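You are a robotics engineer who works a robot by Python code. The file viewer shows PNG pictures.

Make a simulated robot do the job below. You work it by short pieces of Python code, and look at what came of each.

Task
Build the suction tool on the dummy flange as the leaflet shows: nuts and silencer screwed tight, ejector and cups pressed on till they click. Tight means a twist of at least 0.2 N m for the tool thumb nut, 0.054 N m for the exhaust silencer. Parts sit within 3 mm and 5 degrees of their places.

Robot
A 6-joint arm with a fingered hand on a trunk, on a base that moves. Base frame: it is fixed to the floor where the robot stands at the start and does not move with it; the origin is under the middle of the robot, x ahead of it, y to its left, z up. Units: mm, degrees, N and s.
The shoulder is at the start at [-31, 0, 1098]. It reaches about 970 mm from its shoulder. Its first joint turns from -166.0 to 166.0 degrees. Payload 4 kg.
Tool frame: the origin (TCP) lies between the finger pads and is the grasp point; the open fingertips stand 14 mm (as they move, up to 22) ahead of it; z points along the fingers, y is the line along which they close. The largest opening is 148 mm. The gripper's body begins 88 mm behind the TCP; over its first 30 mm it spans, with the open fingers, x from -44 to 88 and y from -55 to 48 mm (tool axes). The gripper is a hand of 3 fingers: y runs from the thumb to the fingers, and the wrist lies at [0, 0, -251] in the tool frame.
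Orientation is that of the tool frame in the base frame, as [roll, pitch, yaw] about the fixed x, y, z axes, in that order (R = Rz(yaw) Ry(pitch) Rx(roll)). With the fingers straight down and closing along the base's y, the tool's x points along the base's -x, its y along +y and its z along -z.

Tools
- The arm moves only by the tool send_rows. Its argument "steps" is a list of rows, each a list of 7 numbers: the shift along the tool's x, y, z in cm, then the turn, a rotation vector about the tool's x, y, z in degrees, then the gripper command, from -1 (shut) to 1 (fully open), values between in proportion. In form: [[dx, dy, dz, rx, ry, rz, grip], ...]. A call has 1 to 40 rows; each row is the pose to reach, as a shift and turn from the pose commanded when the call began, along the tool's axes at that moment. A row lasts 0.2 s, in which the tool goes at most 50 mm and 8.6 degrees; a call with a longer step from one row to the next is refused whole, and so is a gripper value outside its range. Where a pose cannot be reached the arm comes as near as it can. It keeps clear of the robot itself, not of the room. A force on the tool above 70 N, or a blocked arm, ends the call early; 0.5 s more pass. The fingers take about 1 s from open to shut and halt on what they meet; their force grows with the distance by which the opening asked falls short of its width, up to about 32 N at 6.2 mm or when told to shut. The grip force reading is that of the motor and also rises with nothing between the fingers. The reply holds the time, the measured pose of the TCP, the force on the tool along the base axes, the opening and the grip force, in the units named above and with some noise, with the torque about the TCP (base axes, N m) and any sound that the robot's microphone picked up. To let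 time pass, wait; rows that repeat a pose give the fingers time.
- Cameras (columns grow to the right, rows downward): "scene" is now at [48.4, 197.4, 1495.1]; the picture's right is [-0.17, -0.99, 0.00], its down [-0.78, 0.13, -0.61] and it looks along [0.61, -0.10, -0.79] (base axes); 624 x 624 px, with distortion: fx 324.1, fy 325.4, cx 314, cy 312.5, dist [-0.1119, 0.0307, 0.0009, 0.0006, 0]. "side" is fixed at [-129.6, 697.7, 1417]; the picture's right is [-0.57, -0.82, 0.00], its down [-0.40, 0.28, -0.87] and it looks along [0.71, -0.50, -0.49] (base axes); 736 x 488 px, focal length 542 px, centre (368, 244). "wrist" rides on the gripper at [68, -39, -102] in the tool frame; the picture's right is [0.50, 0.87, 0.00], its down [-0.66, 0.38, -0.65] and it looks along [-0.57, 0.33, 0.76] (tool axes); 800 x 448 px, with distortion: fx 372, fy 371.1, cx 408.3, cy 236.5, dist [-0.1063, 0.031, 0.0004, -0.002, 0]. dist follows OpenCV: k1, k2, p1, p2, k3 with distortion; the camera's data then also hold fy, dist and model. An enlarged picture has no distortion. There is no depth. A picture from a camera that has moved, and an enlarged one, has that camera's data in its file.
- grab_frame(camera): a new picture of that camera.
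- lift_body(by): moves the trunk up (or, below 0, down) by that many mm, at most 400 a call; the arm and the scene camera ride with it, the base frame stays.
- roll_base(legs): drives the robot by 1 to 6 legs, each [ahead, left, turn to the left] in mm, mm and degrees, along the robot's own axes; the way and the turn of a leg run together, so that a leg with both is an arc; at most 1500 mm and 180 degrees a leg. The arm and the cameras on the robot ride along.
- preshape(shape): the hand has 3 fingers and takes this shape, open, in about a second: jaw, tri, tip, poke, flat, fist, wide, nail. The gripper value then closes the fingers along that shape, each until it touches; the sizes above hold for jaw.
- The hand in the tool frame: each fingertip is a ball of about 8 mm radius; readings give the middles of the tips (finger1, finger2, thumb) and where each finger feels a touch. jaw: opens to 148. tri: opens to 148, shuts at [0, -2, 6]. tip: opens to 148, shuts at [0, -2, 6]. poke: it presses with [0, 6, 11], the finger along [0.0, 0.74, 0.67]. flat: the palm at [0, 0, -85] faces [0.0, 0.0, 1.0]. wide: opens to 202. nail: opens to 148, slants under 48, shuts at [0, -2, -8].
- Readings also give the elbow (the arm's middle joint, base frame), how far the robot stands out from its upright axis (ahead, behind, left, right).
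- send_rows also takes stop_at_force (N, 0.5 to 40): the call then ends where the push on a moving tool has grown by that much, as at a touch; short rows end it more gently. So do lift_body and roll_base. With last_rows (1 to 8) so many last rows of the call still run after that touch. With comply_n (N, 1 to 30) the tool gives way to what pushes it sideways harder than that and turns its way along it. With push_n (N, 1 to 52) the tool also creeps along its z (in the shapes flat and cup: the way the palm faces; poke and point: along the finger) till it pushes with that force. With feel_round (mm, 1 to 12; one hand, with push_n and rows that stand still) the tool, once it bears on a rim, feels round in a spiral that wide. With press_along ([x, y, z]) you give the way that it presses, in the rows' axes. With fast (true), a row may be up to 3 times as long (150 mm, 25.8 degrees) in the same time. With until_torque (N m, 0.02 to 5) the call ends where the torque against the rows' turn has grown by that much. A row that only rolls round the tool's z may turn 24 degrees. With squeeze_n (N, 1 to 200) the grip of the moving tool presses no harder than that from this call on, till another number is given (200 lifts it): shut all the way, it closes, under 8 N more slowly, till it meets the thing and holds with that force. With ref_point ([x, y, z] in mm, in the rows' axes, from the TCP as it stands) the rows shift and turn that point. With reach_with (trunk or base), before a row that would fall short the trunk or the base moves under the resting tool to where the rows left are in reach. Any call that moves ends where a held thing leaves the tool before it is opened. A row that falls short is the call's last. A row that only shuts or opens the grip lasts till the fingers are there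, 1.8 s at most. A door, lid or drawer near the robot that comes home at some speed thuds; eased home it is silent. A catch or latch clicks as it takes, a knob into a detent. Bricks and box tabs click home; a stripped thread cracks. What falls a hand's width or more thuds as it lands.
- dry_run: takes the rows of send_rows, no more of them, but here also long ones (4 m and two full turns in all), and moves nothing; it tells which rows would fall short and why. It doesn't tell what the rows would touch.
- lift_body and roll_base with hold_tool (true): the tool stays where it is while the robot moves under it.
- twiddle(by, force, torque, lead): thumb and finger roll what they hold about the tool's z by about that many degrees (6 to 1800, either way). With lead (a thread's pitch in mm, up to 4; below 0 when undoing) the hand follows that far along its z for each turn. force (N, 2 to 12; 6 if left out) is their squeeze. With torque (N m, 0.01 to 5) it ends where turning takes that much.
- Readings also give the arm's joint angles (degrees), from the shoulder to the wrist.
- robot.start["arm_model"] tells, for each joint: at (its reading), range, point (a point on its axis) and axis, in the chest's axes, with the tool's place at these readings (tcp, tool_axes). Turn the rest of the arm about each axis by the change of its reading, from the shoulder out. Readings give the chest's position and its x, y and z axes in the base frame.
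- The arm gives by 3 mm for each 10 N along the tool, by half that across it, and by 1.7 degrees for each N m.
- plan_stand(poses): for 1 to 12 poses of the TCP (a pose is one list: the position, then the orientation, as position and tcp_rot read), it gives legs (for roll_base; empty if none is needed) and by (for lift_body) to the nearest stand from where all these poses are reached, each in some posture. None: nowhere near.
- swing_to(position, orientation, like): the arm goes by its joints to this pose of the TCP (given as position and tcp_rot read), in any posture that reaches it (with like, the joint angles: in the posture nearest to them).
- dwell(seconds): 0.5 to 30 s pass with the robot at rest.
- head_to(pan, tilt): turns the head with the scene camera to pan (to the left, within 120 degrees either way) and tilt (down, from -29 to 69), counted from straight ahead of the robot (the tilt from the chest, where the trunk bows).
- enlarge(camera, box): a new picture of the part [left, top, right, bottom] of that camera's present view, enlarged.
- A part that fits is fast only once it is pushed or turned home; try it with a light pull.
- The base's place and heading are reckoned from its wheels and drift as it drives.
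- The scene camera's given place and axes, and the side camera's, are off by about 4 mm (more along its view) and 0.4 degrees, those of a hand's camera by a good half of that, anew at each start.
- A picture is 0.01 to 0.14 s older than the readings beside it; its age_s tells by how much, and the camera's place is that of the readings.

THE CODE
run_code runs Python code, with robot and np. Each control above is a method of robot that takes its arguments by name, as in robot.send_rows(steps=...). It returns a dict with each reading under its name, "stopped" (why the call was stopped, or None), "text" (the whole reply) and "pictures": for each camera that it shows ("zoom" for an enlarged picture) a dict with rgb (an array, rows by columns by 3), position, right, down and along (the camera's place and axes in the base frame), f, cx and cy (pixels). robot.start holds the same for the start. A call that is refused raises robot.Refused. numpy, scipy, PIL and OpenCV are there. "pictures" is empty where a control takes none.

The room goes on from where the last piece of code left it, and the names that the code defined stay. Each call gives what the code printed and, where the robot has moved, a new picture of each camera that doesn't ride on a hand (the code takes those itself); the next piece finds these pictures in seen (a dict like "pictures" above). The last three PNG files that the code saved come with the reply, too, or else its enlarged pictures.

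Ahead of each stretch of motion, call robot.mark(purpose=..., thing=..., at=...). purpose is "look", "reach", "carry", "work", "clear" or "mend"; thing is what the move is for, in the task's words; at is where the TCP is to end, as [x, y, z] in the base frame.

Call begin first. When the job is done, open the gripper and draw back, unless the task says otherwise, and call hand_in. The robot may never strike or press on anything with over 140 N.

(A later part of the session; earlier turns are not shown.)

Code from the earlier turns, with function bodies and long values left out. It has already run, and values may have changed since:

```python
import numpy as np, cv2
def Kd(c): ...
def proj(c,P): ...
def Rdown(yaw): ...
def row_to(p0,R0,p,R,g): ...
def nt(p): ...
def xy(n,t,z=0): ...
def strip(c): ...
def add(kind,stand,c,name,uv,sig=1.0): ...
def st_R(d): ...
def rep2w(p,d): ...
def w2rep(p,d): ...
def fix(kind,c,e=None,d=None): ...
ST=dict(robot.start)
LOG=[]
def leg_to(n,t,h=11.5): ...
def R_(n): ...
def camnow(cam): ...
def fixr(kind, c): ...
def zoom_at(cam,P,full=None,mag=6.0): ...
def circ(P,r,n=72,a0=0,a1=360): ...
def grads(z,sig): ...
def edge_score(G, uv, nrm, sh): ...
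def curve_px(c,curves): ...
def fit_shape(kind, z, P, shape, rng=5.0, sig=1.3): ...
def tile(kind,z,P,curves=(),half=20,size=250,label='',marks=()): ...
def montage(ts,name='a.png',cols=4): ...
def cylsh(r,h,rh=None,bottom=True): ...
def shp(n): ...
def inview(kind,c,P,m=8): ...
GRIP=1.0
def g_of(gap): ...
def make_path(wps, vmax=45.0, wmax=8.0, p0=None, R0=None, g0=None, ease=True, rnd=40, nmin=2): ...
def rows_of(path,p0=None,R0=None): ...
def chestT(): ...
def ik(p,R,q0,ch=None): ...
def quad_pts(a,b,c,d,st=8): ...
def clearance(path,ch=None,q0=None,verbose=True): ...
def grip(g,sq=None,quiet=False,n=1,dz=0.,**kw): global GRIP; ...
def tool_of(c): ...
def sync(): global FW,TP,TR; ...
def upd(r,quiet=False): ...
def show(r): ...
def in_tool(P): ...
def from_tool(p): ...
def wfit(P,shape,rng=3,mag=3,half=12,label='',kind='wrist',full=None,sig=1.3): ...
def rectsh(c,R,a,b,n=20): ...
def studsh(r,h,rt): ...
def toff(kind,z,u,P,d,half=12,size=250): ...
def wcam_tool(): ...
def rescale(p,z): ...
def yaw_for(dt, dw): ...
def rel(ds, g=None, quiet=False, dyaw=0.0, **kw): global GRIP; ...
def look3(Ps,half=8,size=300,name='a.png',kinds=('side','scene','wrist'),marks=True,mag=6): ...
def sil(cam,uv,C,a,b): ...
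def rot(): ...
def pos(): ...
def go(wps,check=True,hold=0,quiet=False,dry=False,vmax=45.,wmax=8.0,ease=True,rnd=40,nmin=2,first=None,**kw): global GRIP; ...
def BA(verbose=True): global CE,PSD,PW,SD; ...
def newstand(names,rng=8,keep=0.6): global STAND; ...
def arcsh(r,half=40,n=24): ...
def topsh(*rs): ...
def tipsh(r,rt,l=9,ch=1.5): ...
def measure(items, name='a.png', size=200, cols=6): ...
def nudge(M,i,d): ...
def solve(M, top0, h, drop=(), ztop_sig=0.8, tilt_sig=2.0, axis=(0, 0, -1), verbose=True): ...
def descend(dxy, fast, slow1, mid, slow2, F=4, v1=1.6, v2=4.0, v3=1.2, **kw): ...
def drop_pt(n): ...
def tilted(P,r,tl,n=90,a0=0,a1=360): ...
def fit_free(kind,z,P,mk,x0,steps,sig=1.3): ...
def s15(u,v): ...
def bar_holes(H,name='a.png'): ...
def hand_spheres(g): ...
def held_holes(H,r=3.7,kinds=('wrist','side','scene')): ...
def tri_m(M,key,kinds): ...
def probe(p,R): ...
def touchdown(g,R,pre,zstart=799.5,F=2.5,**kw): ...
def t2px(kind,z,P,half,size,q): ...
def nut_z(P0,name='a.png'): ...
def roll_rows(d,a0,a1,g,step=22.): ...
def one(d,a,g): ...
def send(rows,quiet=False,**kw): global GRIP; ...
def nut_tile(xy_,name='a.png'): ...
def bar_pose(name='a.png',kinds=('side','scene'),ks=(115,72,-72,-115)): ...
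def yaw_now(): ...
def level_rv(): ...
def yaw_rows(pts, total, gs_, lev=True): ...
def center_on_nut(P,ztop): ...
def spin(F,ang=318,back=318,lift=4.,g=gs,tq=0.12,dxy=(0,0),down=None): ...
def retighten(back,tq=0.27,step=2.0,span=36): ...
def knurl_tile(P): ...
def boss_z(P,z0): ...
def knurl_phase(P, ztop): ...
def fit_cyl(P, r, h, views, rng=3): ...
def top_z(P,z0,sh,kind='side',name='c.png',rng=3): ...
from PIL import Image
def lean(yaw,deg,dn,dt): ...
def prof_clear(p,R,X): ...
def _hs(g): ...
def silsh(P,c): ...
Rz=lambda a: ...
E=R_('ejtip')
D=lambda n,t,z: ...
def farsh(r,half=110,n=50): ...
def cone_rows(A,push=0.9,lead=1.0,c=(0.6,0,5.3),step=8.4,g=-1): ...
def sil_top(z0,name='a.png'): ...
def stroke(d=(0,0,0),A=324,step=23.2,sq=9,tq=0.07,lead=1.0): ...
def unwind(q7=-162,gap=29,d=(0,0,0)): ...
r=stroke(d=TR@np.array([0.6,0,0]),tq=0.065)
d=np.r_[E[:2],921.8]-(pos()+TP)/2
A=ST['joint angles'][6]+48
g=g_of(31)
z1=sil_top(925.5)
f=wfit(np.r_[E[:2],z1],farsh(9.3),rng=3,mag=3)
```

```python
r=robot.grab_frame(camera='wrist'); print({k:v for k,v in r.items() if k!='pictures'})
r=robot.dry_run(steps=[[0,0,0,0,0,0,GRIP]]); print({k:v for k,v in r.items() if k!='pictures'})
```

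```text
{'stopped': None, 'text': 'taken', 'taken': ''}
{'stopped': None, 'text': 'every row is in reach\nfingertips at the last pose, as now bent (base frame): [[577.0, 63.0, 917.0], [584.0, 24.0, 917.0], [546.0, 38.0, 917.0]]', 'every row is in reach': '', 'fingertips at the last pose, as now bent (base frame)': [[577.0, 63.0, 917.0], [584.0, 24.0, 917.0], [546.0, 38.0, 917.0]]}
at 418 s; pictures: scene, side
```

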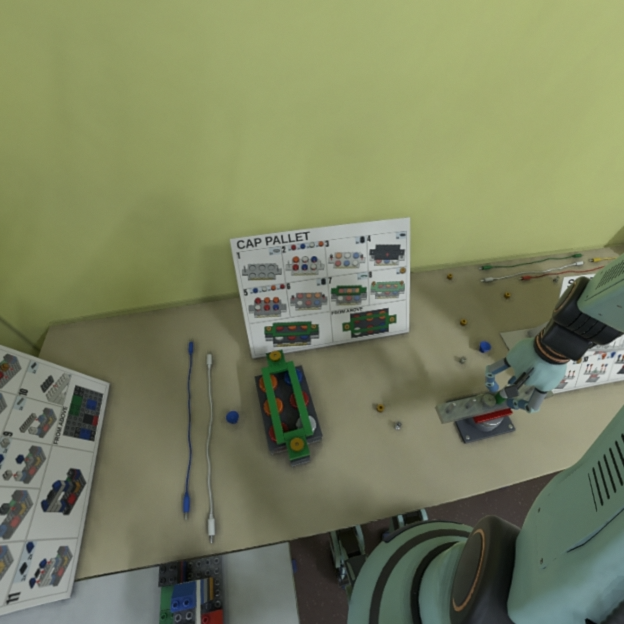

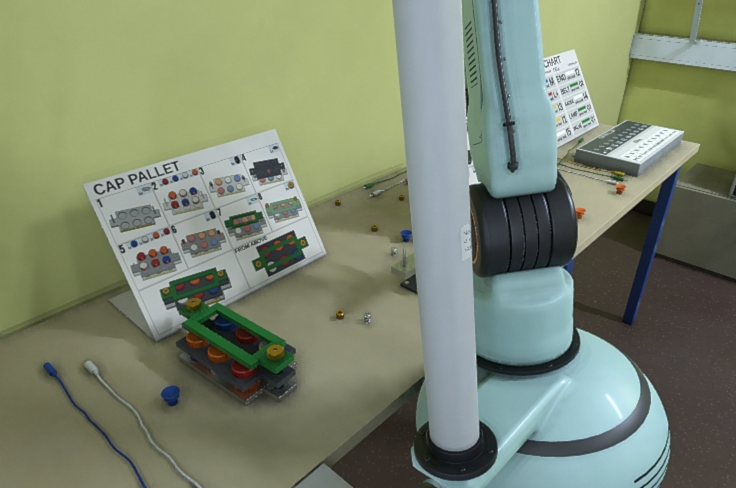

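```python
t=np.array([-2.5,0,0.3])/10
send([[*map(float,t),0,0,0,GRIP],[*map(float,t),0,0,0,-1]],squeeze_n=20)
y0=yaw_now()
r=send([[0,0,0,0,0,float(a),-1] for a in np.arange(1,41)*2.0],until_torque=0.08)
print('turned',y0-yaw_now(),ST['fingertips'])
```

```text
t 419.3 TCP [568.52  39.96 921.37] rot [179.84  -0.04  98.63] F [0.1, 0.0, 0.0] M [-0.03, 0.0, 0.0] gap 15.8 gF 13.9
   | touch: [[8.7, 4.8, 6.2], [-8.4, 4.1, 5.0], [-0.3, -9.5, 5.9]]
   | stops so far: 2
t 422.2 TCP [568.82  40.49 920.92] rot [179.8   -0.1   85.34] F [0.0, 0.0, 0.5] M [0.02, 0.02, 0.05] gap 15.4 gF 20.6
   | touch: [[8.8, 4.5, 6.5], [-7.1, 4.9, 4.4], [-0.5, -9.5, 5.1]]
   | stops so far: 2
   | stopped in row 8: the torque grew by the amount asked; the commanded pose is now the measured one
turned 13.345331817939353 [[13.0, 7.6, 5.0], [-12.1, 7.0, 4.8], [-0.1, -12.9, 4.3]]
at 422 s; pictures: scene, side
```

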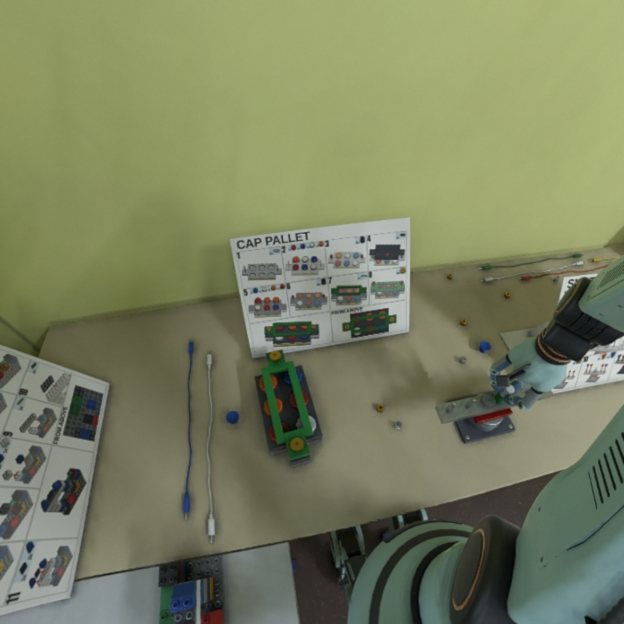

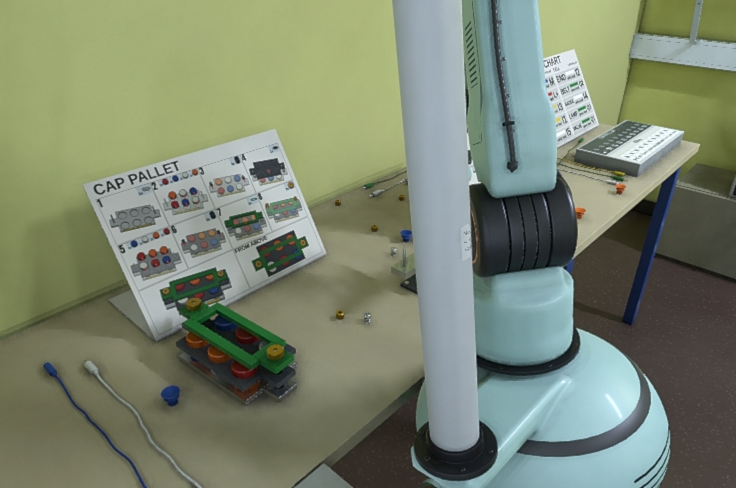

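```python
def mz(n=4):
    v=[]
    for i in range(n):
        r=robot.dwell(seconds=0.5); v.append(r['moment'][2])
    upd(r,True); print('Mz',v,'mean',round(float(np.mean(v)),3),'F',r.get('mean force'),'gF',r['finger_force']); return np.mean(v)
mz(4)
z=zoom_at('wrist',E+[0,0,-2],FW,4); Image.fromarray(z['rgb']).save('a.png'); ZS0=z
```

```text
Mz [0.04, 0.04, 0.06, 0.07] mean 0.053 F [0.03, 1.41, -0.31] gF 14.1
at 424 s; pictures: scene, side, a.png
```

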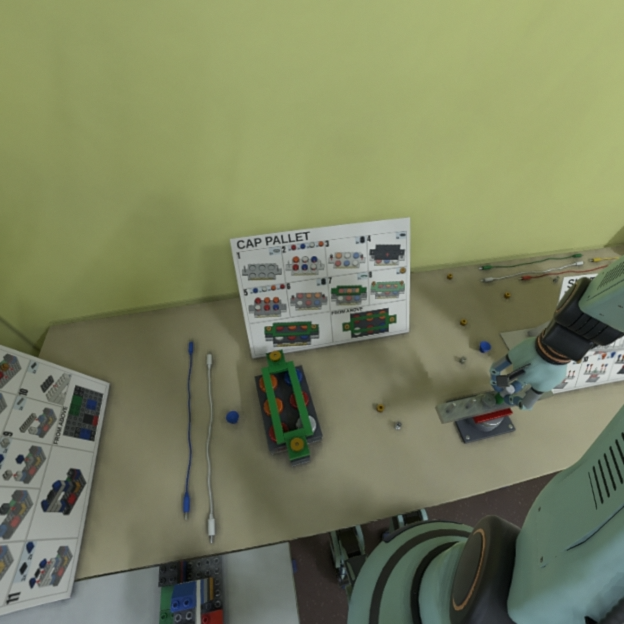

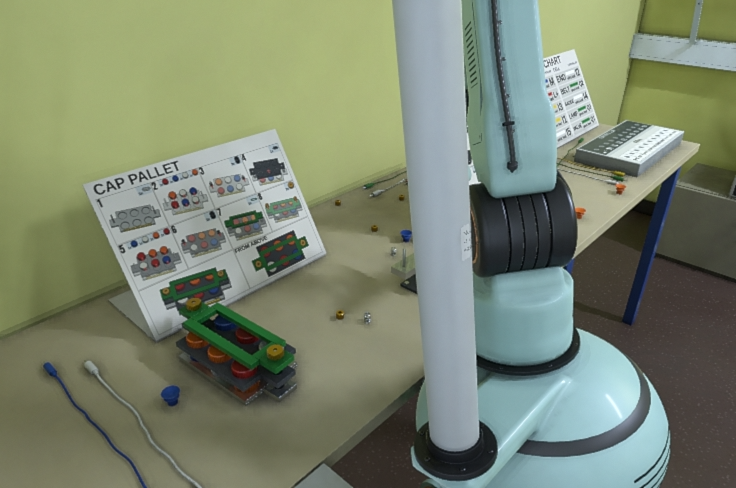

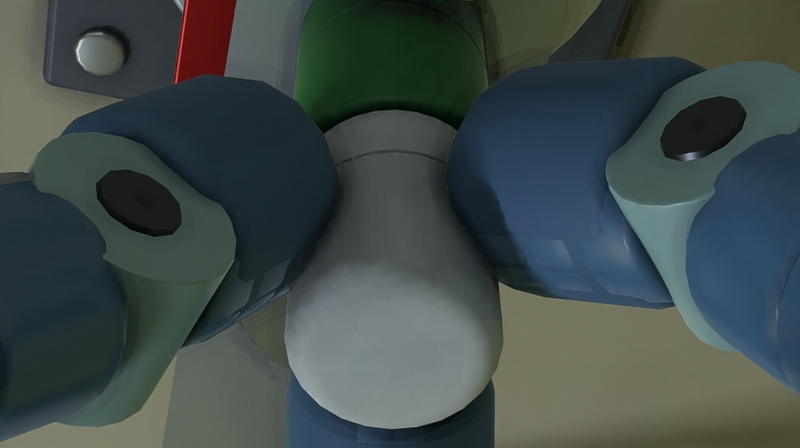

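```python
r=send([[0,0,0,0,0,float(a),-1] for a in (3,6,9)],squeeze_n=22)
mz(4); print(ST['fingertips'])
```

```text
t 425.2 TCP [568.31  38.72 921.98] rot [179.78  -0.15  76.57] F [-0.6, -0.5, -0.6] M [0.02, 0.02, 0.05] gap 16.1 gF 22.1
   | touch: [[9.6, 4.2, 6.3], [-7.1, 5.1, 5.1], [-0.9, -9.7, 4.3]]
   | stops so far: 2
Mz [0.05, 0.04, 0.03, 0.05] mean 0.042 F [-0.05, 0.57, 0.03] gF 15.2
[[12.8, 6.7, 4.6], [-12.2, 7.1, 4.8], [-0.1, -12.9, 4.3]]
at 427 s; pictures: scene, side
```

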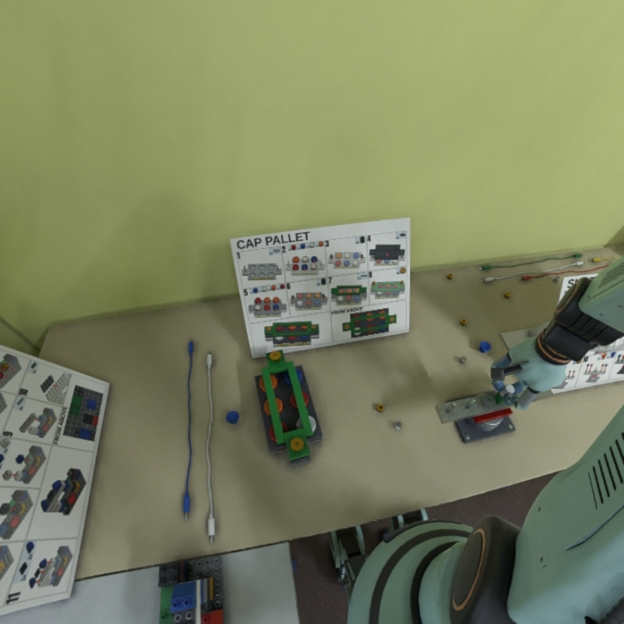

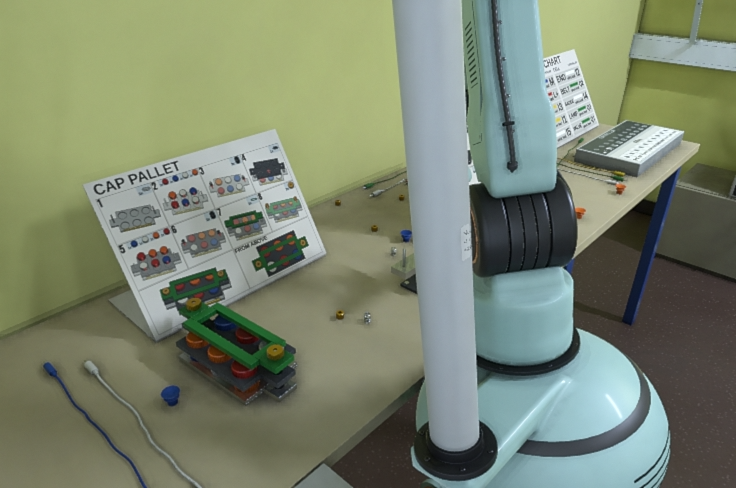

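```python
z=zoom_at('wrist',E+[0,0,-2],FW,4); ZS1=z
def enh(im):
    g=im.astype(np.float32).mean(2); h=g-cv2.GaussianBlur(g,(0,0),10); return np.clip(128+cv2.GaussianBlur(h,(0,0),1.0)*18,0,255).astype(np.uint8)
a=np.hstack([enh(ZS0['rgb'])[:,250:550],enh(ZS1['rgb'])[:,250:550]])
Image.fromarray(cv2.resize(a,None,fx=2,fy=2,interpolation=cv2.INTER_CUBIC)).save('a.png')
z6=zoom_at('wrist',E+[0,0,2],FW,6); Image.fromarray(np.clip(z6['rgb']*1.7,0,255).astype(np.uint8)).save('b.png')
```

```text
at 427 s; pictures: a.png, b.png
```

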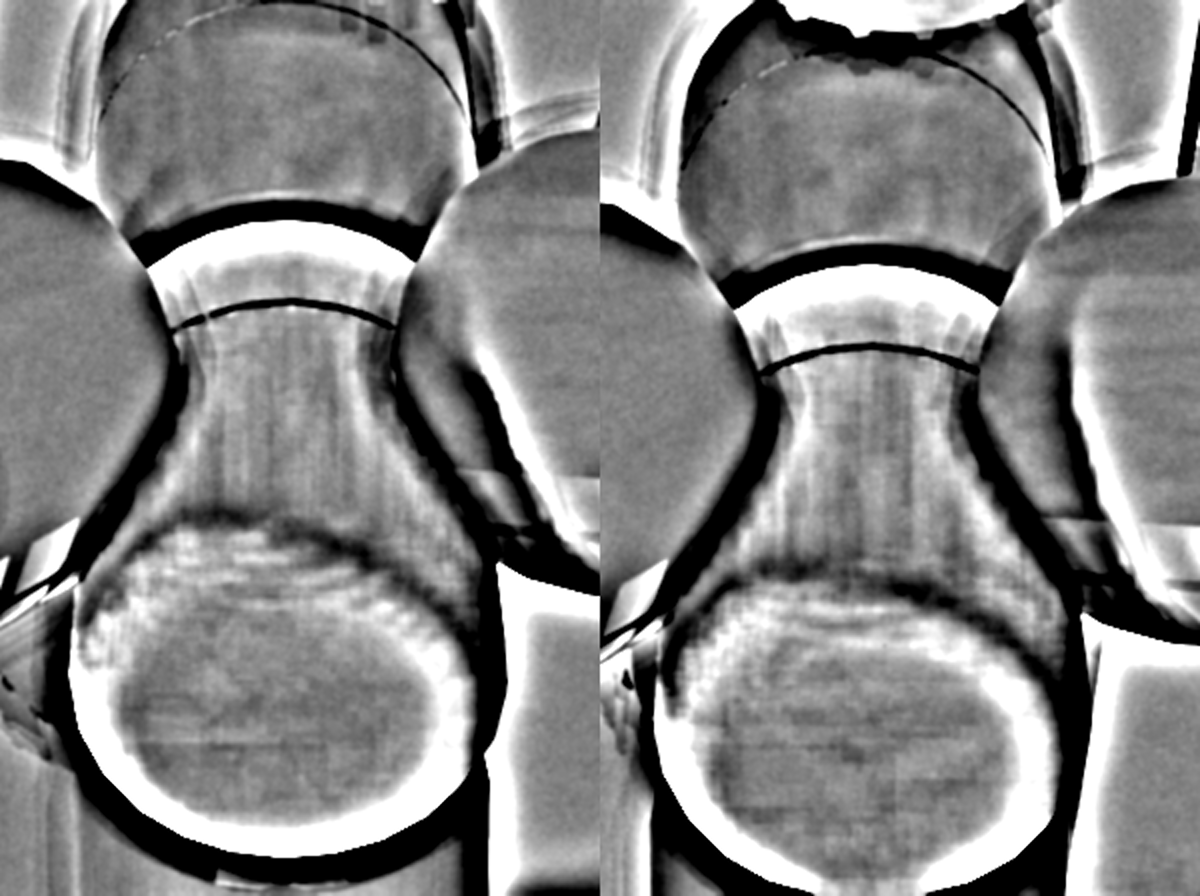

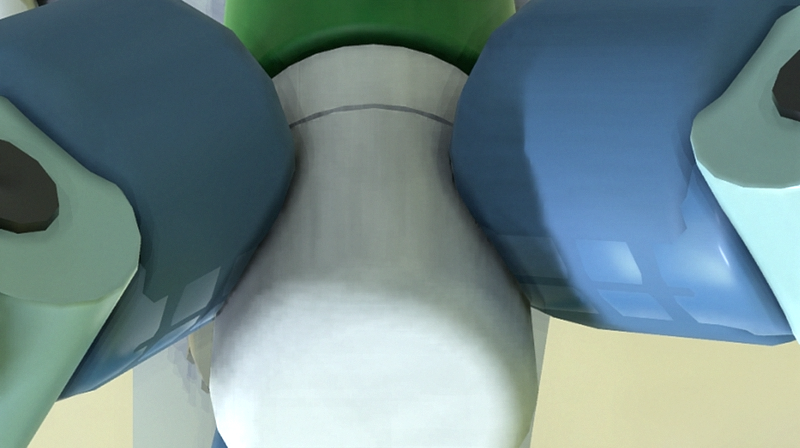

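```python
y0=yaw_now()
r=send([[0,0,0,0,0,float(a),-1] for a in np.arange(1,9)*3.],squeeze_n=24,until_torque=0.08)
print('turned',y0-yaw_now()); mz(4); print(ST['fingertips'])
ZS2=zoom_at('wrist',E+[0,0,-2],FW,4)
a=np.hstack([enh(q['rgb'])[:,250:550] for q in(ZS1,ZS2)])
Image.fromarray(cv2.resize(a,None,fx=2,fy=2,interpolation=cv2.INTER_CUBIC)).save('a.png')
```

```text
t 428.7 TCP [568.03  38.64 920.78] rot [179.76  -0.16  67.35] F [-0.2, 0.3, 0.3] M [0.01, 0.0, 0.04] gap 15.7 gF 23.8
   | touch: [[8.7, 5.8, 6.4], [-7.4, 4.8, 5.3], [0.1, -9.1, 5.0]]
   | stops so far: 2
   | stopped in row 4: the torque grew by the amount asked; the commanded pose is now the measured one
turned 9.249159691674791
Mz [0.01, 0.05, 0.04, 0.06] mean 0.04 F [-0.09, 0.36, 0.25] gF 16.3
[[12.8, 6.7, 4.6], [-12.2, 7.1, 4.8], [-0.1, -12.9, 4.3]]
at 431 s; pictures: scene, side, a.png
```

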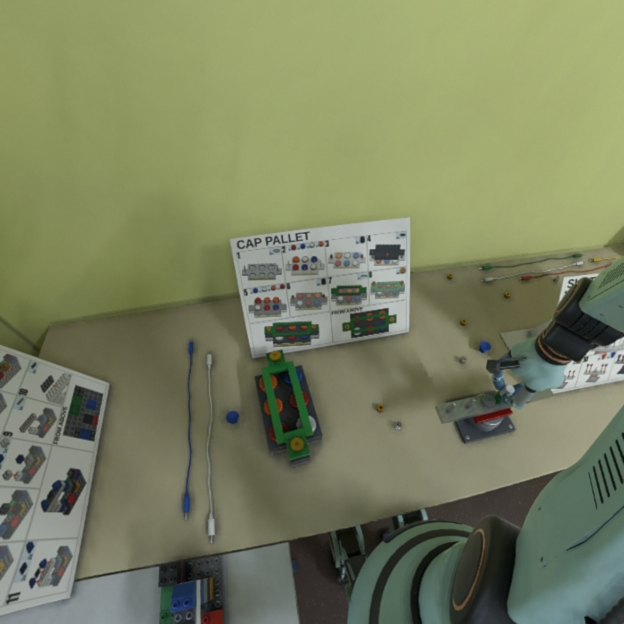

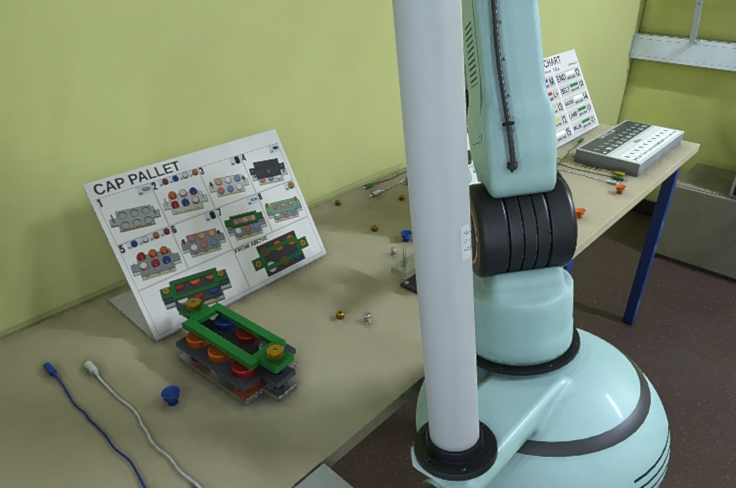

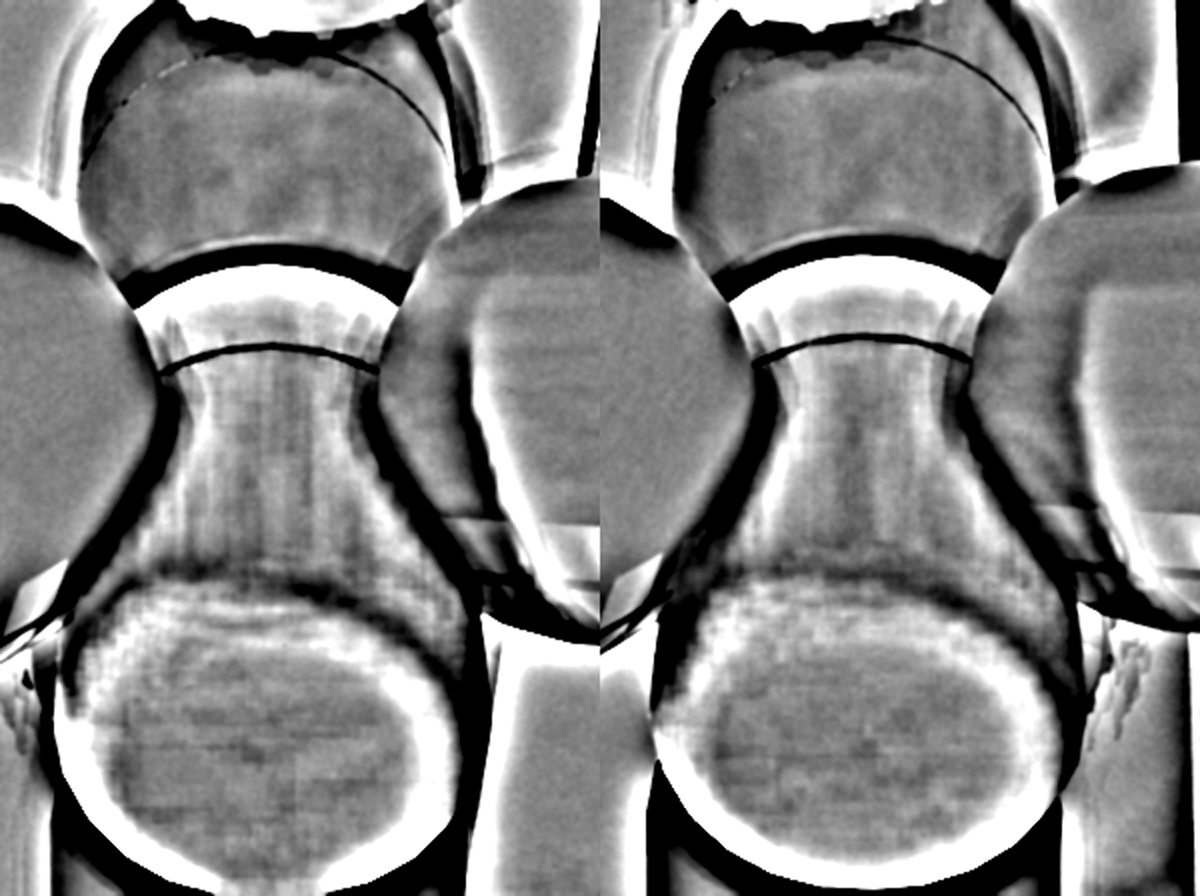

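```python
from scipy.ndimage import map_coordinates
def facet(z,zc,r,half=38,dr=2.5,mode='edge',show=None):
    c=fixr('wrist',z); P=np.r_[E[:2],zc]
    u,Q,sc=fit_shape('wrist',z,P,arcsh(r,half),rng=3.5,sig=1.3)
    d=np.array(c['position'])-Q; a0=np.degrees(np.arctan2(d[1],d[0])); A=a0+np.arange(-half,half+.01,.5); rr=np.arange(-dr,dr+.01,.04)
    X=np.array([[Q+[(r+s)*np.cos(np.radians(a)),(r+s)*np.sin(np.radians(a)),0] for a in A] for s in rr]); uv=proj(c,X.reshape(-1,3))
    im=z['rgb'][:,:,0].astype(float); I=map_coordinates(im,[uv[:,1],uv[:,0]],order=3).reshape(len(rr),len(A))
    G=np.abs(np.gradient(cv2.GaussianBlur(I,(0,0),2),axis=0)); m=np.abs(rr)<0.6; W=G[m]**3; e=(W*rr[m][:,None]).sum(0)/W.sum(0)
    out=[]
    for N in(16,20,24,32):
        x=(A-a0)/half; Bm=np.c_[np.ones_like(x),x,x*x,x**3,np.cos(np.radians(N*A)),np.sin(np.radians(N*A))]; co=np.linalg.lstsq(Bm,e,rcond=None)[0]
        out.append((N,round(np.hypot(*co[-2:]),3),round(np.degrees(np.arctan2(co[-1],co[-2]))/N%(360/N),1)))
    return round(a0,1),out,I
Is=[]
for z in(ZS0,ZS1,ZS2):
    a0,o,I=facet(z,902.3,9.4,half=36); print(a0,o); Is.append(I)
Image.fromarray(np.clip(cv2.resize(np.vstack(Is),None,fx=5,fy=2)*2,0,255).astype(np.uint8)).save('a.png')
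```

```text
115.8 [(16, np.float64(0.001), np.float64(20.8)), (20, np.float64(0.001), np.float64(17.5)), (24, np.float64(0.003), np.float64(14.9)), (32, np.float64(0.016), np.float64(1.1))]
107.0 [(16, np.float64(0.004), np.float64(14.6)), (20, np.float64(0.002), np.float64(16.6)), (24, np.float64(0.004), np.float64(6.7)), (32, np.float64(0.015), np.float64(4.5))]
98.0 [(16, np.float64(0.0), np.float64(8.0)), (20, np.float64(0.002), np.float64(8.7)), (24, np.float64(0.005), np.float64(1.2)), (32, np.float64(0.016), np.float64(8.9))]
at 431 s; pictures: a.png
```

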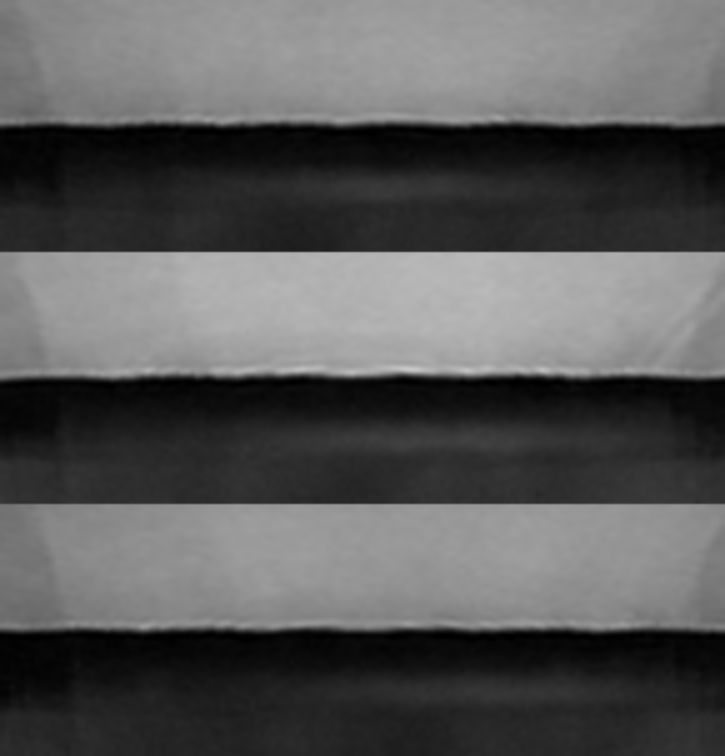

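```python
y0=yaw_now()
r=send([[0,0,0,0,0,float(a),-1] for a in np.arange(1,13)*2.5],squeeze_n=24,until_torque=0.12)
print('turned',y0-yaw_now()); mz(4); print(ST['fingertips'])
ZS3=zoom_at('wrist',E+[0,0,-2],FW,4); print(facet(ZS3,902.3,9.4,half=36)[:2])
```

```text
t 435.2 TCP [568.18  40.33 920.76] rot [-179.96   -0.35   37.45] F [0.8, 3.3, 0.6] M [0.03, -0.03, 0.12] gap 16.0 gF 24.6
   | touch: [[9.2, 4.4, 4.4], [-7.8, 5.4, 5.3], [1.1, -8.8, 4.9]]
   | stops so far: 2
turned 29.89488463842705
Mz [0.09, 0.08, 0.05, 0.04] mean 0.065 F [0.68, 3.24, -0.24] gF 23.7
[[12.6, 6.9, 5.0], [-12.0, 6.1, 4.5], [-0.1, -12.9, 4.3]]
(np.float64(67.8), [(16, np.float64(0.001), np.float64(11.1)), (20, np.float64(0.001), np.float64(8.5)), (24, np.float64(0.004), np.float64(2.6)), (32, np.float64(0.015), np.float64(1.8))])
at 437 s; pictures: scene, side, 1059_zoom.png
```

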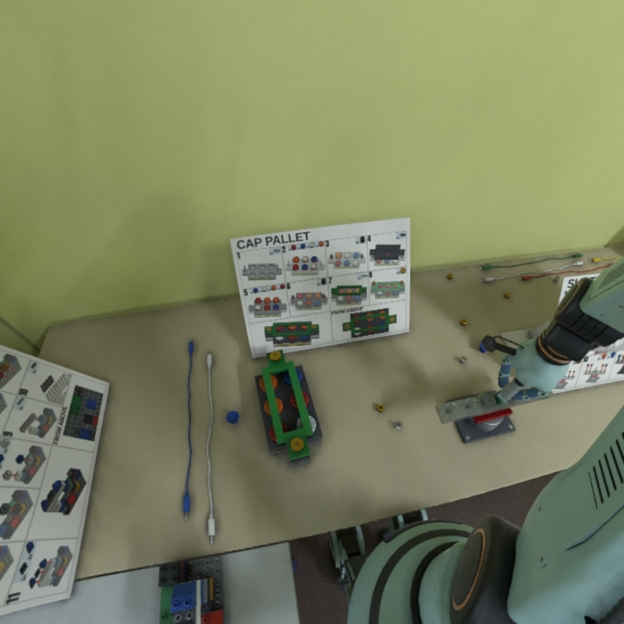

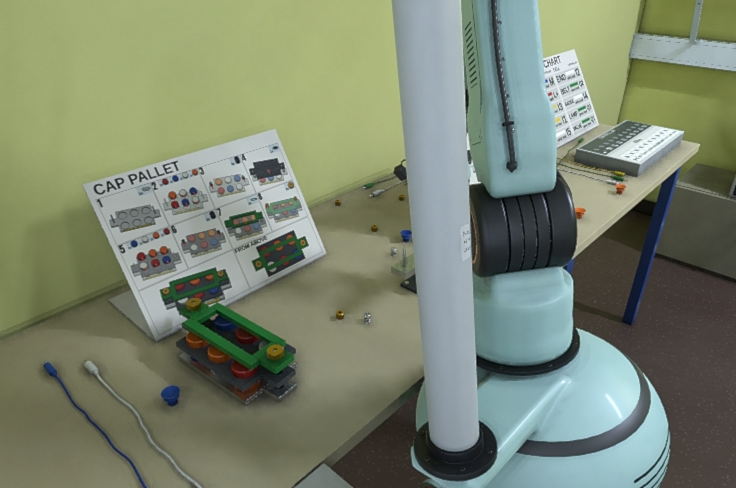

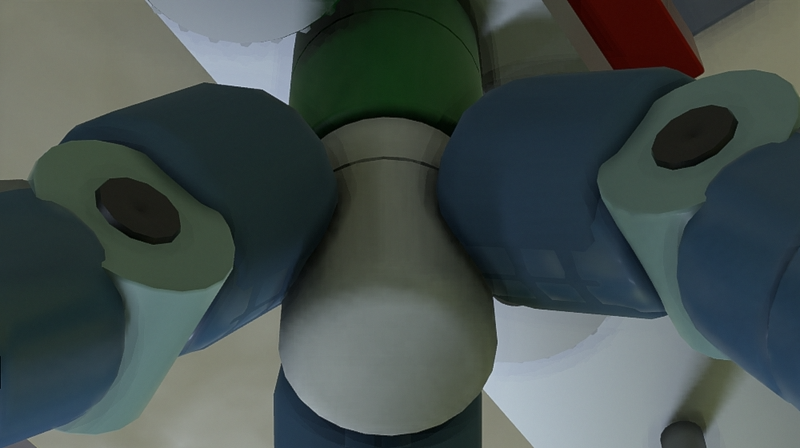

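```python
mz(6)
ZS4=zoom_at('wrist',E+[0,0,-2],FW,4); print(facet(ZS4,902.3,9.4,half=36)[:2])
```

```text
Mz [0.03, 0.04, 0.0, 0.0, 0.01, 0.02] mean 0.017 F [0.78, 3.14, 0.24] gF 24.3
(np.float64(67.6), [(16, np.float64(0.001), np.float64(21.7)), (20, np.float64(0.002), np.float64(16.0)), (24, np.float64(0.003), np.float64(1.9)), (32, np.float64(0.015), np.float64(1.9))])
at 440 s; pictures: scene, side, 1068_zoom.png
```

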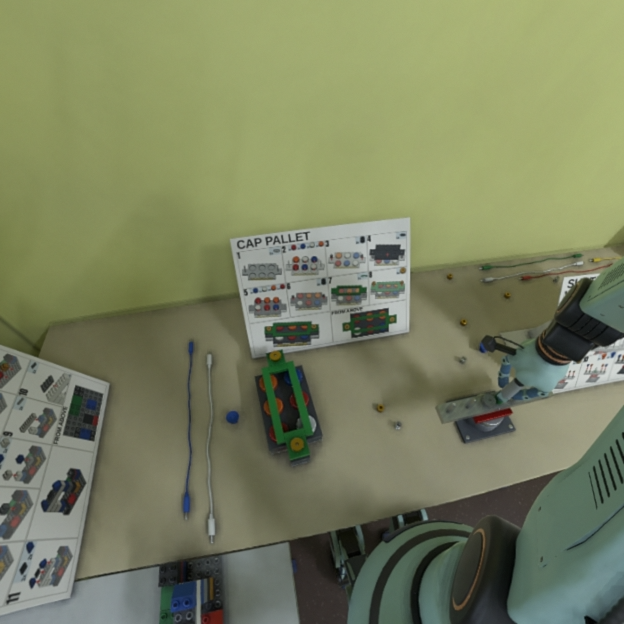

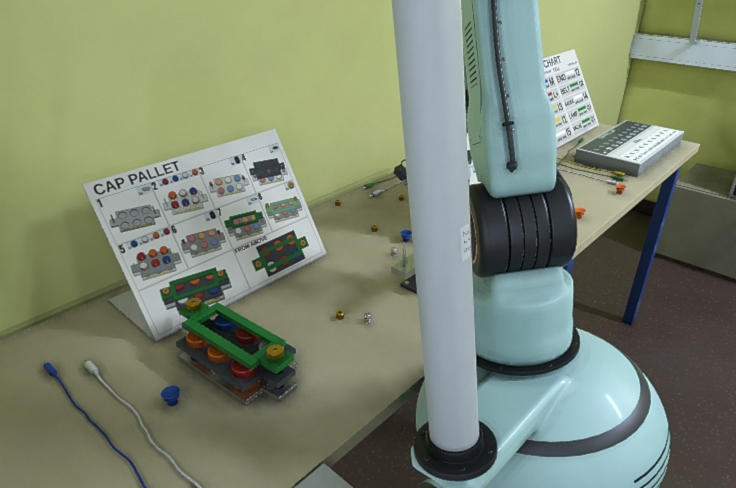

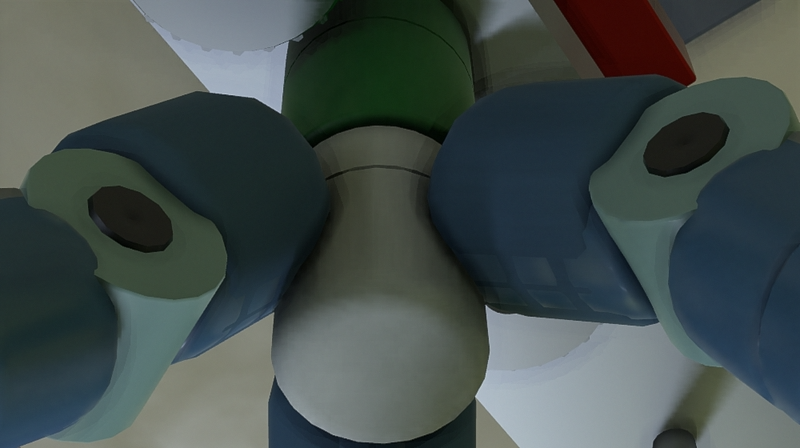

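```python
y0=yaw_now()
r=send([[0,0,0,0,0,float(a),-1] for a in (4,8,12)],squeeze_n=24)
print('turned',y0-yaw_now())
ZS5=zoom_at('wrist',E+[0,0,-2],FW,4); print(facet(ZS5,902.3,9.4,half=36)[:2]); mz(2)
```

```text
t 441.4 TCP [568.22  40.85 920.56] rot [-179.71   -0.29   25.67] F [0.5, 3.2, -0.4] M [0.02, 0.0, 0.05] gap 15.7 gF 23.3
   | touch: [[9.0, 3.2, 3.9], [-6.6, 5.3, 5.4], [-0.3, -9.0, 5.7]]
   | stops so far: 2
turned 11.541401412944253
(np.float64(55.9), [(16, np.float64(0.01), np.float64(7.8)), (20, np.float64(0.01), np.float64(10.1)), (24, np.float64(0.009), np.float64(13.4)), (32, np.float64(0.011), np.float64(7.3))])
Mz [0.04, 0.02] mean 0.03 F [0.05, 2.93, 0.29] gF 24.1
at 442 s; pictures: scene, side, 1072_zoom.png
```

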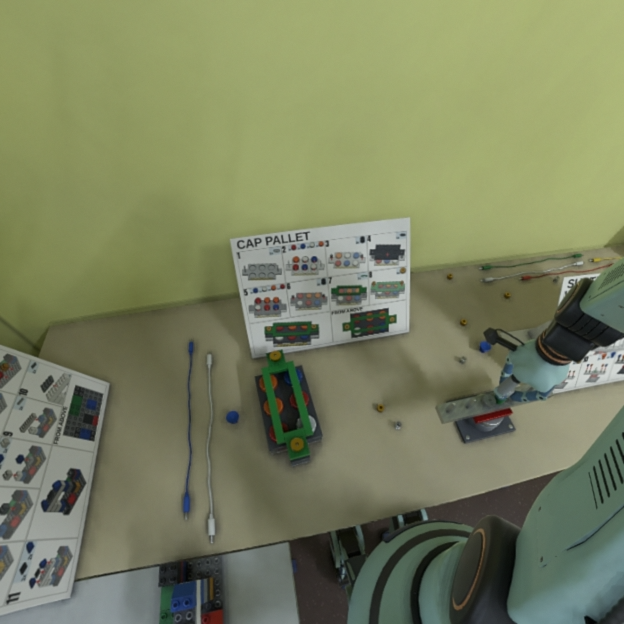

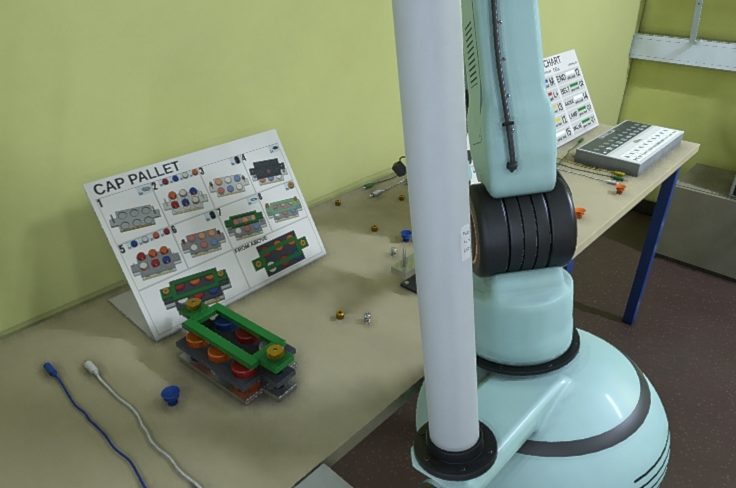

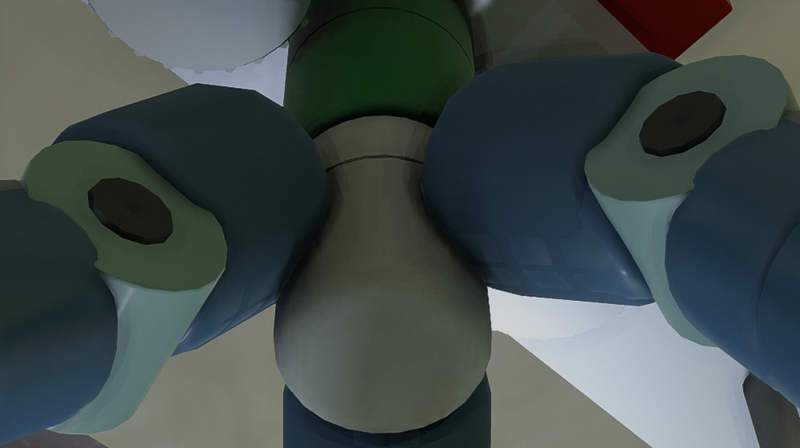

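```python
print([l for t in LOG[108:] for l in t.split('\n') if 'heard' in l])
def facet2(z,zc,r,lo,hi,ch=1,ridge=False,far=False,rng=3.5,Q0=None,win=0.5):
    c=fixr('wrist',z); P=np.r_[E[:2],zc] if Q0 is None else Q0
    d=np.array(c['position'])-P; a0=np.degrees(np.arctan2(d[1],d[0]))+(180 if far else 0)
    u,Q,sc=fit_shape('wrist',z,P,lambda P,c:[circ(P,r,40,a0+lo,a0+hi)],rng=rng,sig=1.3)
    A=a0+np.arange(lo,hi+.01,.5); rr=np.arange(-1.5,1.51,.03)
    X=np.array([[Q+[(r+s)*np.cos(np.radians(a)),(r+s)*np.sin(np.radians(a)),0] for a in A] for s in rr]); uv=proj(c,X.reshape(-1,3))
    I=map_coordinates(z['rgb'][:,:,ch].astype(float),[uv[:,1],uv[:,0]],order=3).reshape(len(rr),len(A)); B=cv2.GaussianBlur(I,(0,0),2)
    G=np.clip(cv2.GaussianBlur(I,(1,0),sigmaX=0.1,sigmaY=14)-B,0,None) if ridge else np.abs(np.gradient(B,axis=0))
    m=np.abs(rr)<win; W=G[m]**3+1e-9; e=(W*rr[m][:,None]).sum(0)/W.sum(0); out=[]
    for N in(20,24,28,32,36,40):
        x=(A-A.mean())/40; Bm=np.c_[np.ones_like(x),x,x*x,x**3,np.cos(np.radians(N*A)),np.sin(np.radians(N*A))]; co=np.linalg.lstsq(Bm,e,rcond=None)[0]
        out.append('%d:%.3f@%.1f'%(N,np.hypot(*co[-2:]),np.degrees(np.arctan2(co[-1],co[-2]))/N%(360/N)))
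    return round(a0,1),out,I,Q
Is=[]
for z in(ZS0,ZS1,ZS2,ZS3,ZS4,ZS5):
    a0,o,I,Q=facet2(z,902.3,9.4,-28,28,ch=0); print('sil',a0,o)
    a0,o,I,Q2=facet2(z,877.5,10.3,-50,50,ch=1,ridge=True,rng=3,Q0=np.r_[Q[:2],877.5],win=0.7); print('   ej',a0,o,(Q2-Q)[:2]); Is.append(I)
Image.fromarray(np.clip(cv2.resize(np.vstack(Is),None,fx=4,fy=1.5)*4,0,255).astype(np.uint8)).save('a.png')
```

```text
[]
sil 116.1 ['20:0.005@13.4', '24:0.002@14.5', '28:0.012@10.5', '32:0.017@1.1', '36:0.007@4.2', '40:0.002@0.6']
   ej 115.8 ['20:0.079@1.0', '24:0.122@11.2', '28:0.015@3.8', '32:0.030@4.8', '36:0.073@1.2', '40:0.027@6.3'] [ 0.88 -1.75]
sil 108.2 ['20:0.004@3.7', '24:0.002@3.2', '28:0.013@2.7', '32:0.016@4.5', '36:0.004@6.5', '40:0.001@1.6']
   ej 107.0 ['20:0.047@9.2', '24:0.138@6.6', '28:0.120@0.8', '32:0.066@9.0', '36:0.065@5.8', '40:0.066@2.1'] [-2.43 -1.12]
sil 99.2 ['20:0.001@15.7', '24:0.002@0.6', '28:0.009@8.8', '32:0.016@8.9', '36:0.007@8.8', '40:0.004@5.8']
   ej 98.0 ['20:0.041@3.4', '24:0.038@0.1', '28:0.088@4.6', '32:0.031@9.8', '36:0.013@2.1', '40:0.015@4.2'] [-2.77 -1.3 ]
sil 68.8 ['20:0.003@7.3', '24:0.003@2.2', '28:0.009@5.2', '32:0.016@1.9', '36:0.008@9.4', '40:0.003@0.7']
   ej 67.8 ['20:0.041@4.6', '24:0.110@7.3', '28:0.047@5.8', '32:0.053@4.2', '36:0.062@1.7', '40:0.074@2.3'] [-2.73 -0.67]
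sil 68.9 ['20:0.001@6.4', '24:0.002@1.7', '28:0.007@5.0', '32:0.014@1.6', '36:0.006@8.7', '40:0.004@1.7']
   ej 67.6 ['20:0.068@14.0', '24:0.176@6.1', '28:0.136@6.5', '32:0.023@3.0', '36:0.094@2.5', '40:0.054@3.2'] [-2.6 -0.6]
sil 57.1 ['20:0.006@7.5', '24:0.002@0.6', '28:0.010@1.7', '32:0.014@8.4', '36:0.005@3.1', '40:0.003@5.1']
   ej 56.0 ['20:0.003@17.4', '24:0.003@2.5', '28:0.003@6.4', '32:0.018@2.3', '36:0.006@3.5', '40:0.003@4.4'] [-1.17 -1.63]
at 442 s; pictures: a.png
```

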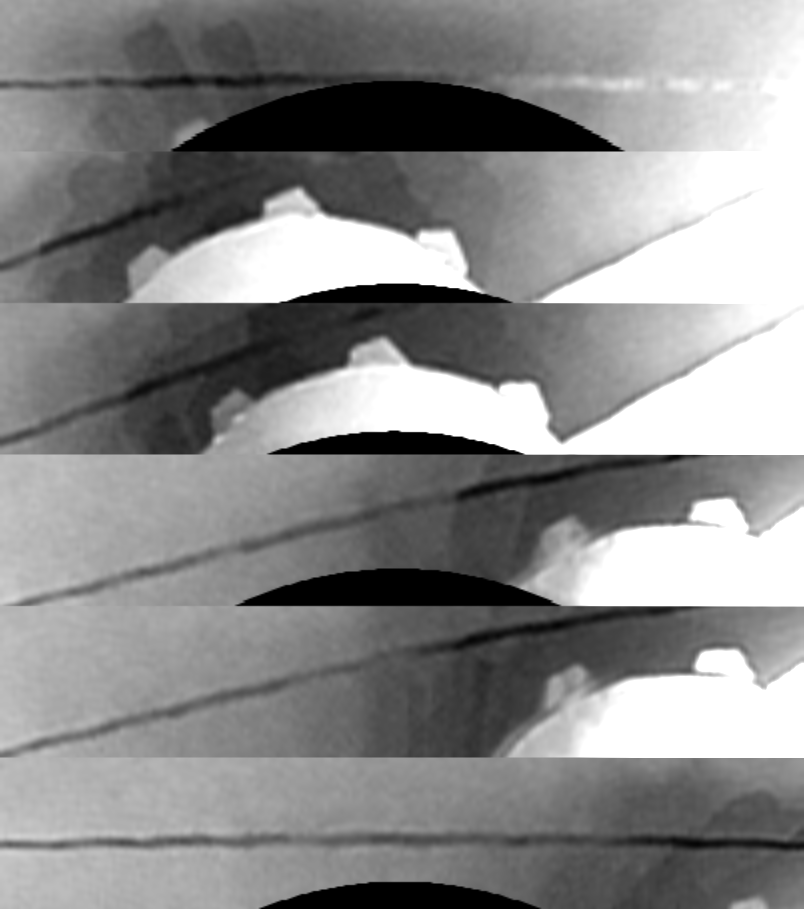

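```python
def unw(z,Q,r,lo,hi,ch,ridge,far=False,win=0.6,Ns=(24,32),deg=3):
    c=fixr('wrist',z); d=np.array(c['position'])-Q; a0=np.degrees(np.arctan2(d[1],d[0]))+(180 if far else 0)
    A=a0+np.arange(lo,hi+.01,.5); rr=np.arange(-2.5,2.51,.03)
    X=np.array([[Q+[(r+s)*np.cos(np.radians(a)),(r+s)*np.sin(np.radians(a)),0] for a in A] for s in rr]); uv=proj(c,X.reshape(-1,3))
    I=map_coordinates(z['rgb'][:,:,ch].astype(float),[uv[:,1],uv[:,0]],order=3).reshape(len(rr),len(A)); B=cv2.GaussianBlur(I,(0,0),2)
    G=np.clip(cv2.GaussianBlur(B,(1,0),sigmaX=0.1,sigmaY=12)-B,0,None) if ridge else np.abs(np.gradient(B,axis=0))
    x=(A-A.mean())/40; best=max(((np.minimum(map_coordinates(G,[(s+k*x+q*x*x+2.5)/.03,np.arange(len(A))],order=1),np.percentile(G,97)).sum(),s,k,q) for s in np.arange(-1.8,1.81,.06) for k in np.arange(-.4,.41,.1) for q in np.arange(-.4,.41,.1)))
    m=np.abs(rr[:,None]-(best[1]+best[2]*x+best[3]*x*x)[None])<0.35; W=(G*m)**3+1e-9; e=(W*rr[:,None]).sum(0)/W.sum(0); out=[]
    for N in Ns:
        Bm=np.c_[np.vander(x,deg+1),np.cos(np.radians(N*A)),np.sin(np.radians(N*A))]; co=np.linalg.lstsq(Bm,e,rcond=None)[0]
        out.append('%d:%.3f@%.1f(rms %.3f)'%(N,np.hypot(*co[-2:]),np.degrees(np.arctan2(co[-1],co[-2]))/N%(360/N),(Bm@co-e).std()))
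    return round(a0,1),out,np.round(best[1:],2),I
Is=[]
for z,(lo,hi) in zip((ZS0,ZS1,ZS2,ZS3,ZS4,ZS5),((-55,-15),(-60,-22),(-60,-12),(-55,15),(-55,15),(-55,45))):
    u,Q,sc=fit_shape('wrist',z,np.r_[E[:2],925.9],farsh(9.3,100),rng=3.5,sig=1.3)
    print('top',unw(z,Q,9.3,-45,45,0,False,far=True)[:3]); print('  bot',unw(z,np.r_[Q[:2],902.3],9.4,-28,28,0,False,Ns=(32,))[:3])
    o=unw(z,np.r_[Q[:2],881.4],10.3,lo,hi,1,True,Ns=(32,)); print('  ej',o[:3]); Is.append(cv2.resize(o[3],(800,130)))
Image.fromarray(np.clip(np.vstack(Is)*4,0,255).astype(np.uint8)).save('a.png')
```

```text
top (np.float64(295.8), ['24:0.024@8.8(rms 0.010)', '32:0.003@7.4(rms 0.019)'], array([ 0.06, -0.  , -0.1 ]))
  bot (np.float64(115.8), ['32:0.017@1.1(rms 0.003)'], array([ 0.36, -0.  , -0.1 ]))
  ej (np.float64(115.8), ['32:0.020@6.1(rms 0.003)'], array([ 0.3, -0. , -0. ]))
top (np.float64(287.1), ['24:0.021@0.4(rms 0.100)', '32:0.011@10.6(rms 0.101)'], array([ 0. , -0. ,  0.1]))
  bot (np.float64(107.1), ['32:0.016@4.8(rms 0.005)'], array([ 0.66, -0.  , -0.1 ]))
  ej (np.float64(107.1), ['32:0.017@11.2(rms 0.003)'], array([0.6, 0.2, 0.1]))
top (np.float64(278.1), ['24:0.026@8.4(rms 0.009)', '32:0.003@2.7(rms 0.020)'], array([ 0.06, -0.  , -0.1 ]))
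  bot (np.float64(98.1), ['32:0.016@9.1(rms 0.004)'], array([ 0.3,  0.1, -0.2]))
  ej (np.float64(98.1), ['32:0.017@2.4(rms 0.004)'], array([ 0.18, -0.  , -0.  ]))
top (np.float64(247.8), ['24:0.025@9.5(rms 0.011)', '32:0.005@7.6(rms 0.020)'], array([ 0.12, -0.  , -0.1 ]))
  bot (np.float64(67.8), ['32:0.016@1.9(rms 0.004)'], array([ 0.3, -0. , -0. ]))
  ej (np.float64(67.8), ['32:0.016@6.7(rms 0.003)'], array([ 0.24, -0.  , -0.  ]))
top (np.float64(247.6), ['24:0.027@9.5(rms 0.012)', '32:0.005@7.0(rms 0.022)'], array([ 0.12, -0.  , -0.1 ]))
  bot (np.float64(67.6), ['32:0.014@1.6(rms 0.004)'], array([ 0.24, -0.  , -0.1 ]))
  ej (np.float64(67.6), ['32:0.018@6.4(rms 0.007)'], array([ 0.18, -0.  , -0.  ]))
top (np.float64(236.0), ['24:0.027@5.1(rms 0.012)', '32:0.004@1.8(rms 0.022)'], array([ 0.06, -0.  , -0.1 ]))
  bot (np.float64(56.0), ['32:0.015@8.8(rms 0.004)'], array([ 0.18, -0.  , -0.1 ]))
  ej (np.float64(56.0), ['32:0.018@2.6(rms 0.004)'], array([ 0.12,  0.1 , -0.  ]))
at 442 s; pictures: a.png
```

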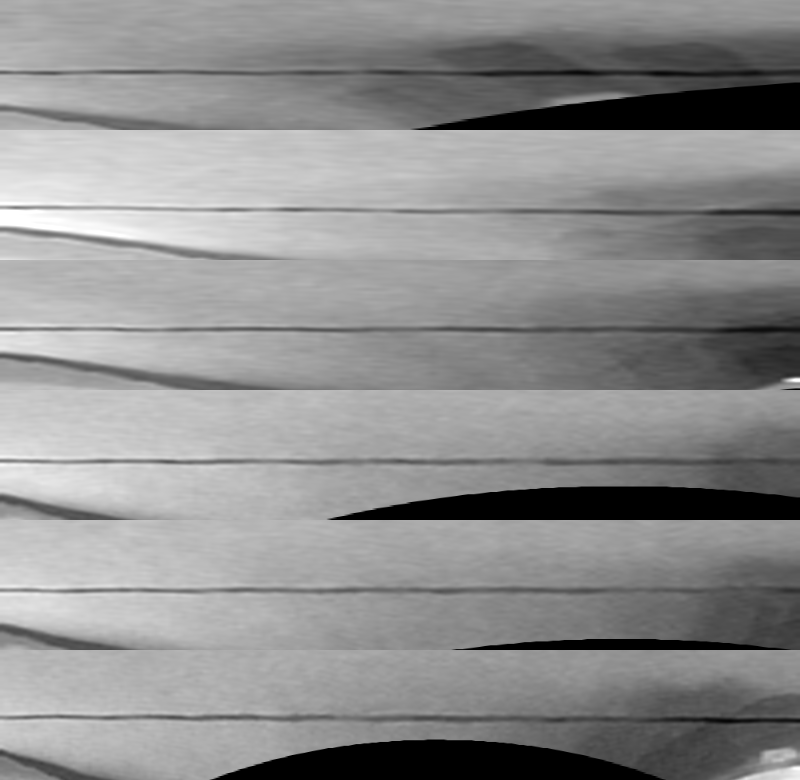

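```python
rel([[0,0.5,0.7],[0,0.5,1.4],[0,0.5,1.4],[0,0.5,1.4]])
z=zoom_at('wrist',E+[0,0,-12],FW,3); Image.fromarray(np.clip(z['rgb']*1.5,0,255).astype(np.uint8)).save('b.png')
sil_top(925.9)
```

```text
t 444.5 TCP [568.75  40.81 919.5 ] rot [-179.84   -0.24   25.67] F [0.1, 0.6, -3.3] M [-0.03, -0.02, 0.06] gap 15.6 gF 24.0
   | mean force: [0.18, 0.88, -0.66]
   | touch: [[8.4, 4.8, 5.1], [-8.8, 6.1, 4.6], [-0.9, -9.1, 4.3]]
   | stops so far: 2
top z 920.98 lateral [-0.39 -0.28] sc 0.48
at 444 s; pictures: scene, side, b.png, a.png
```

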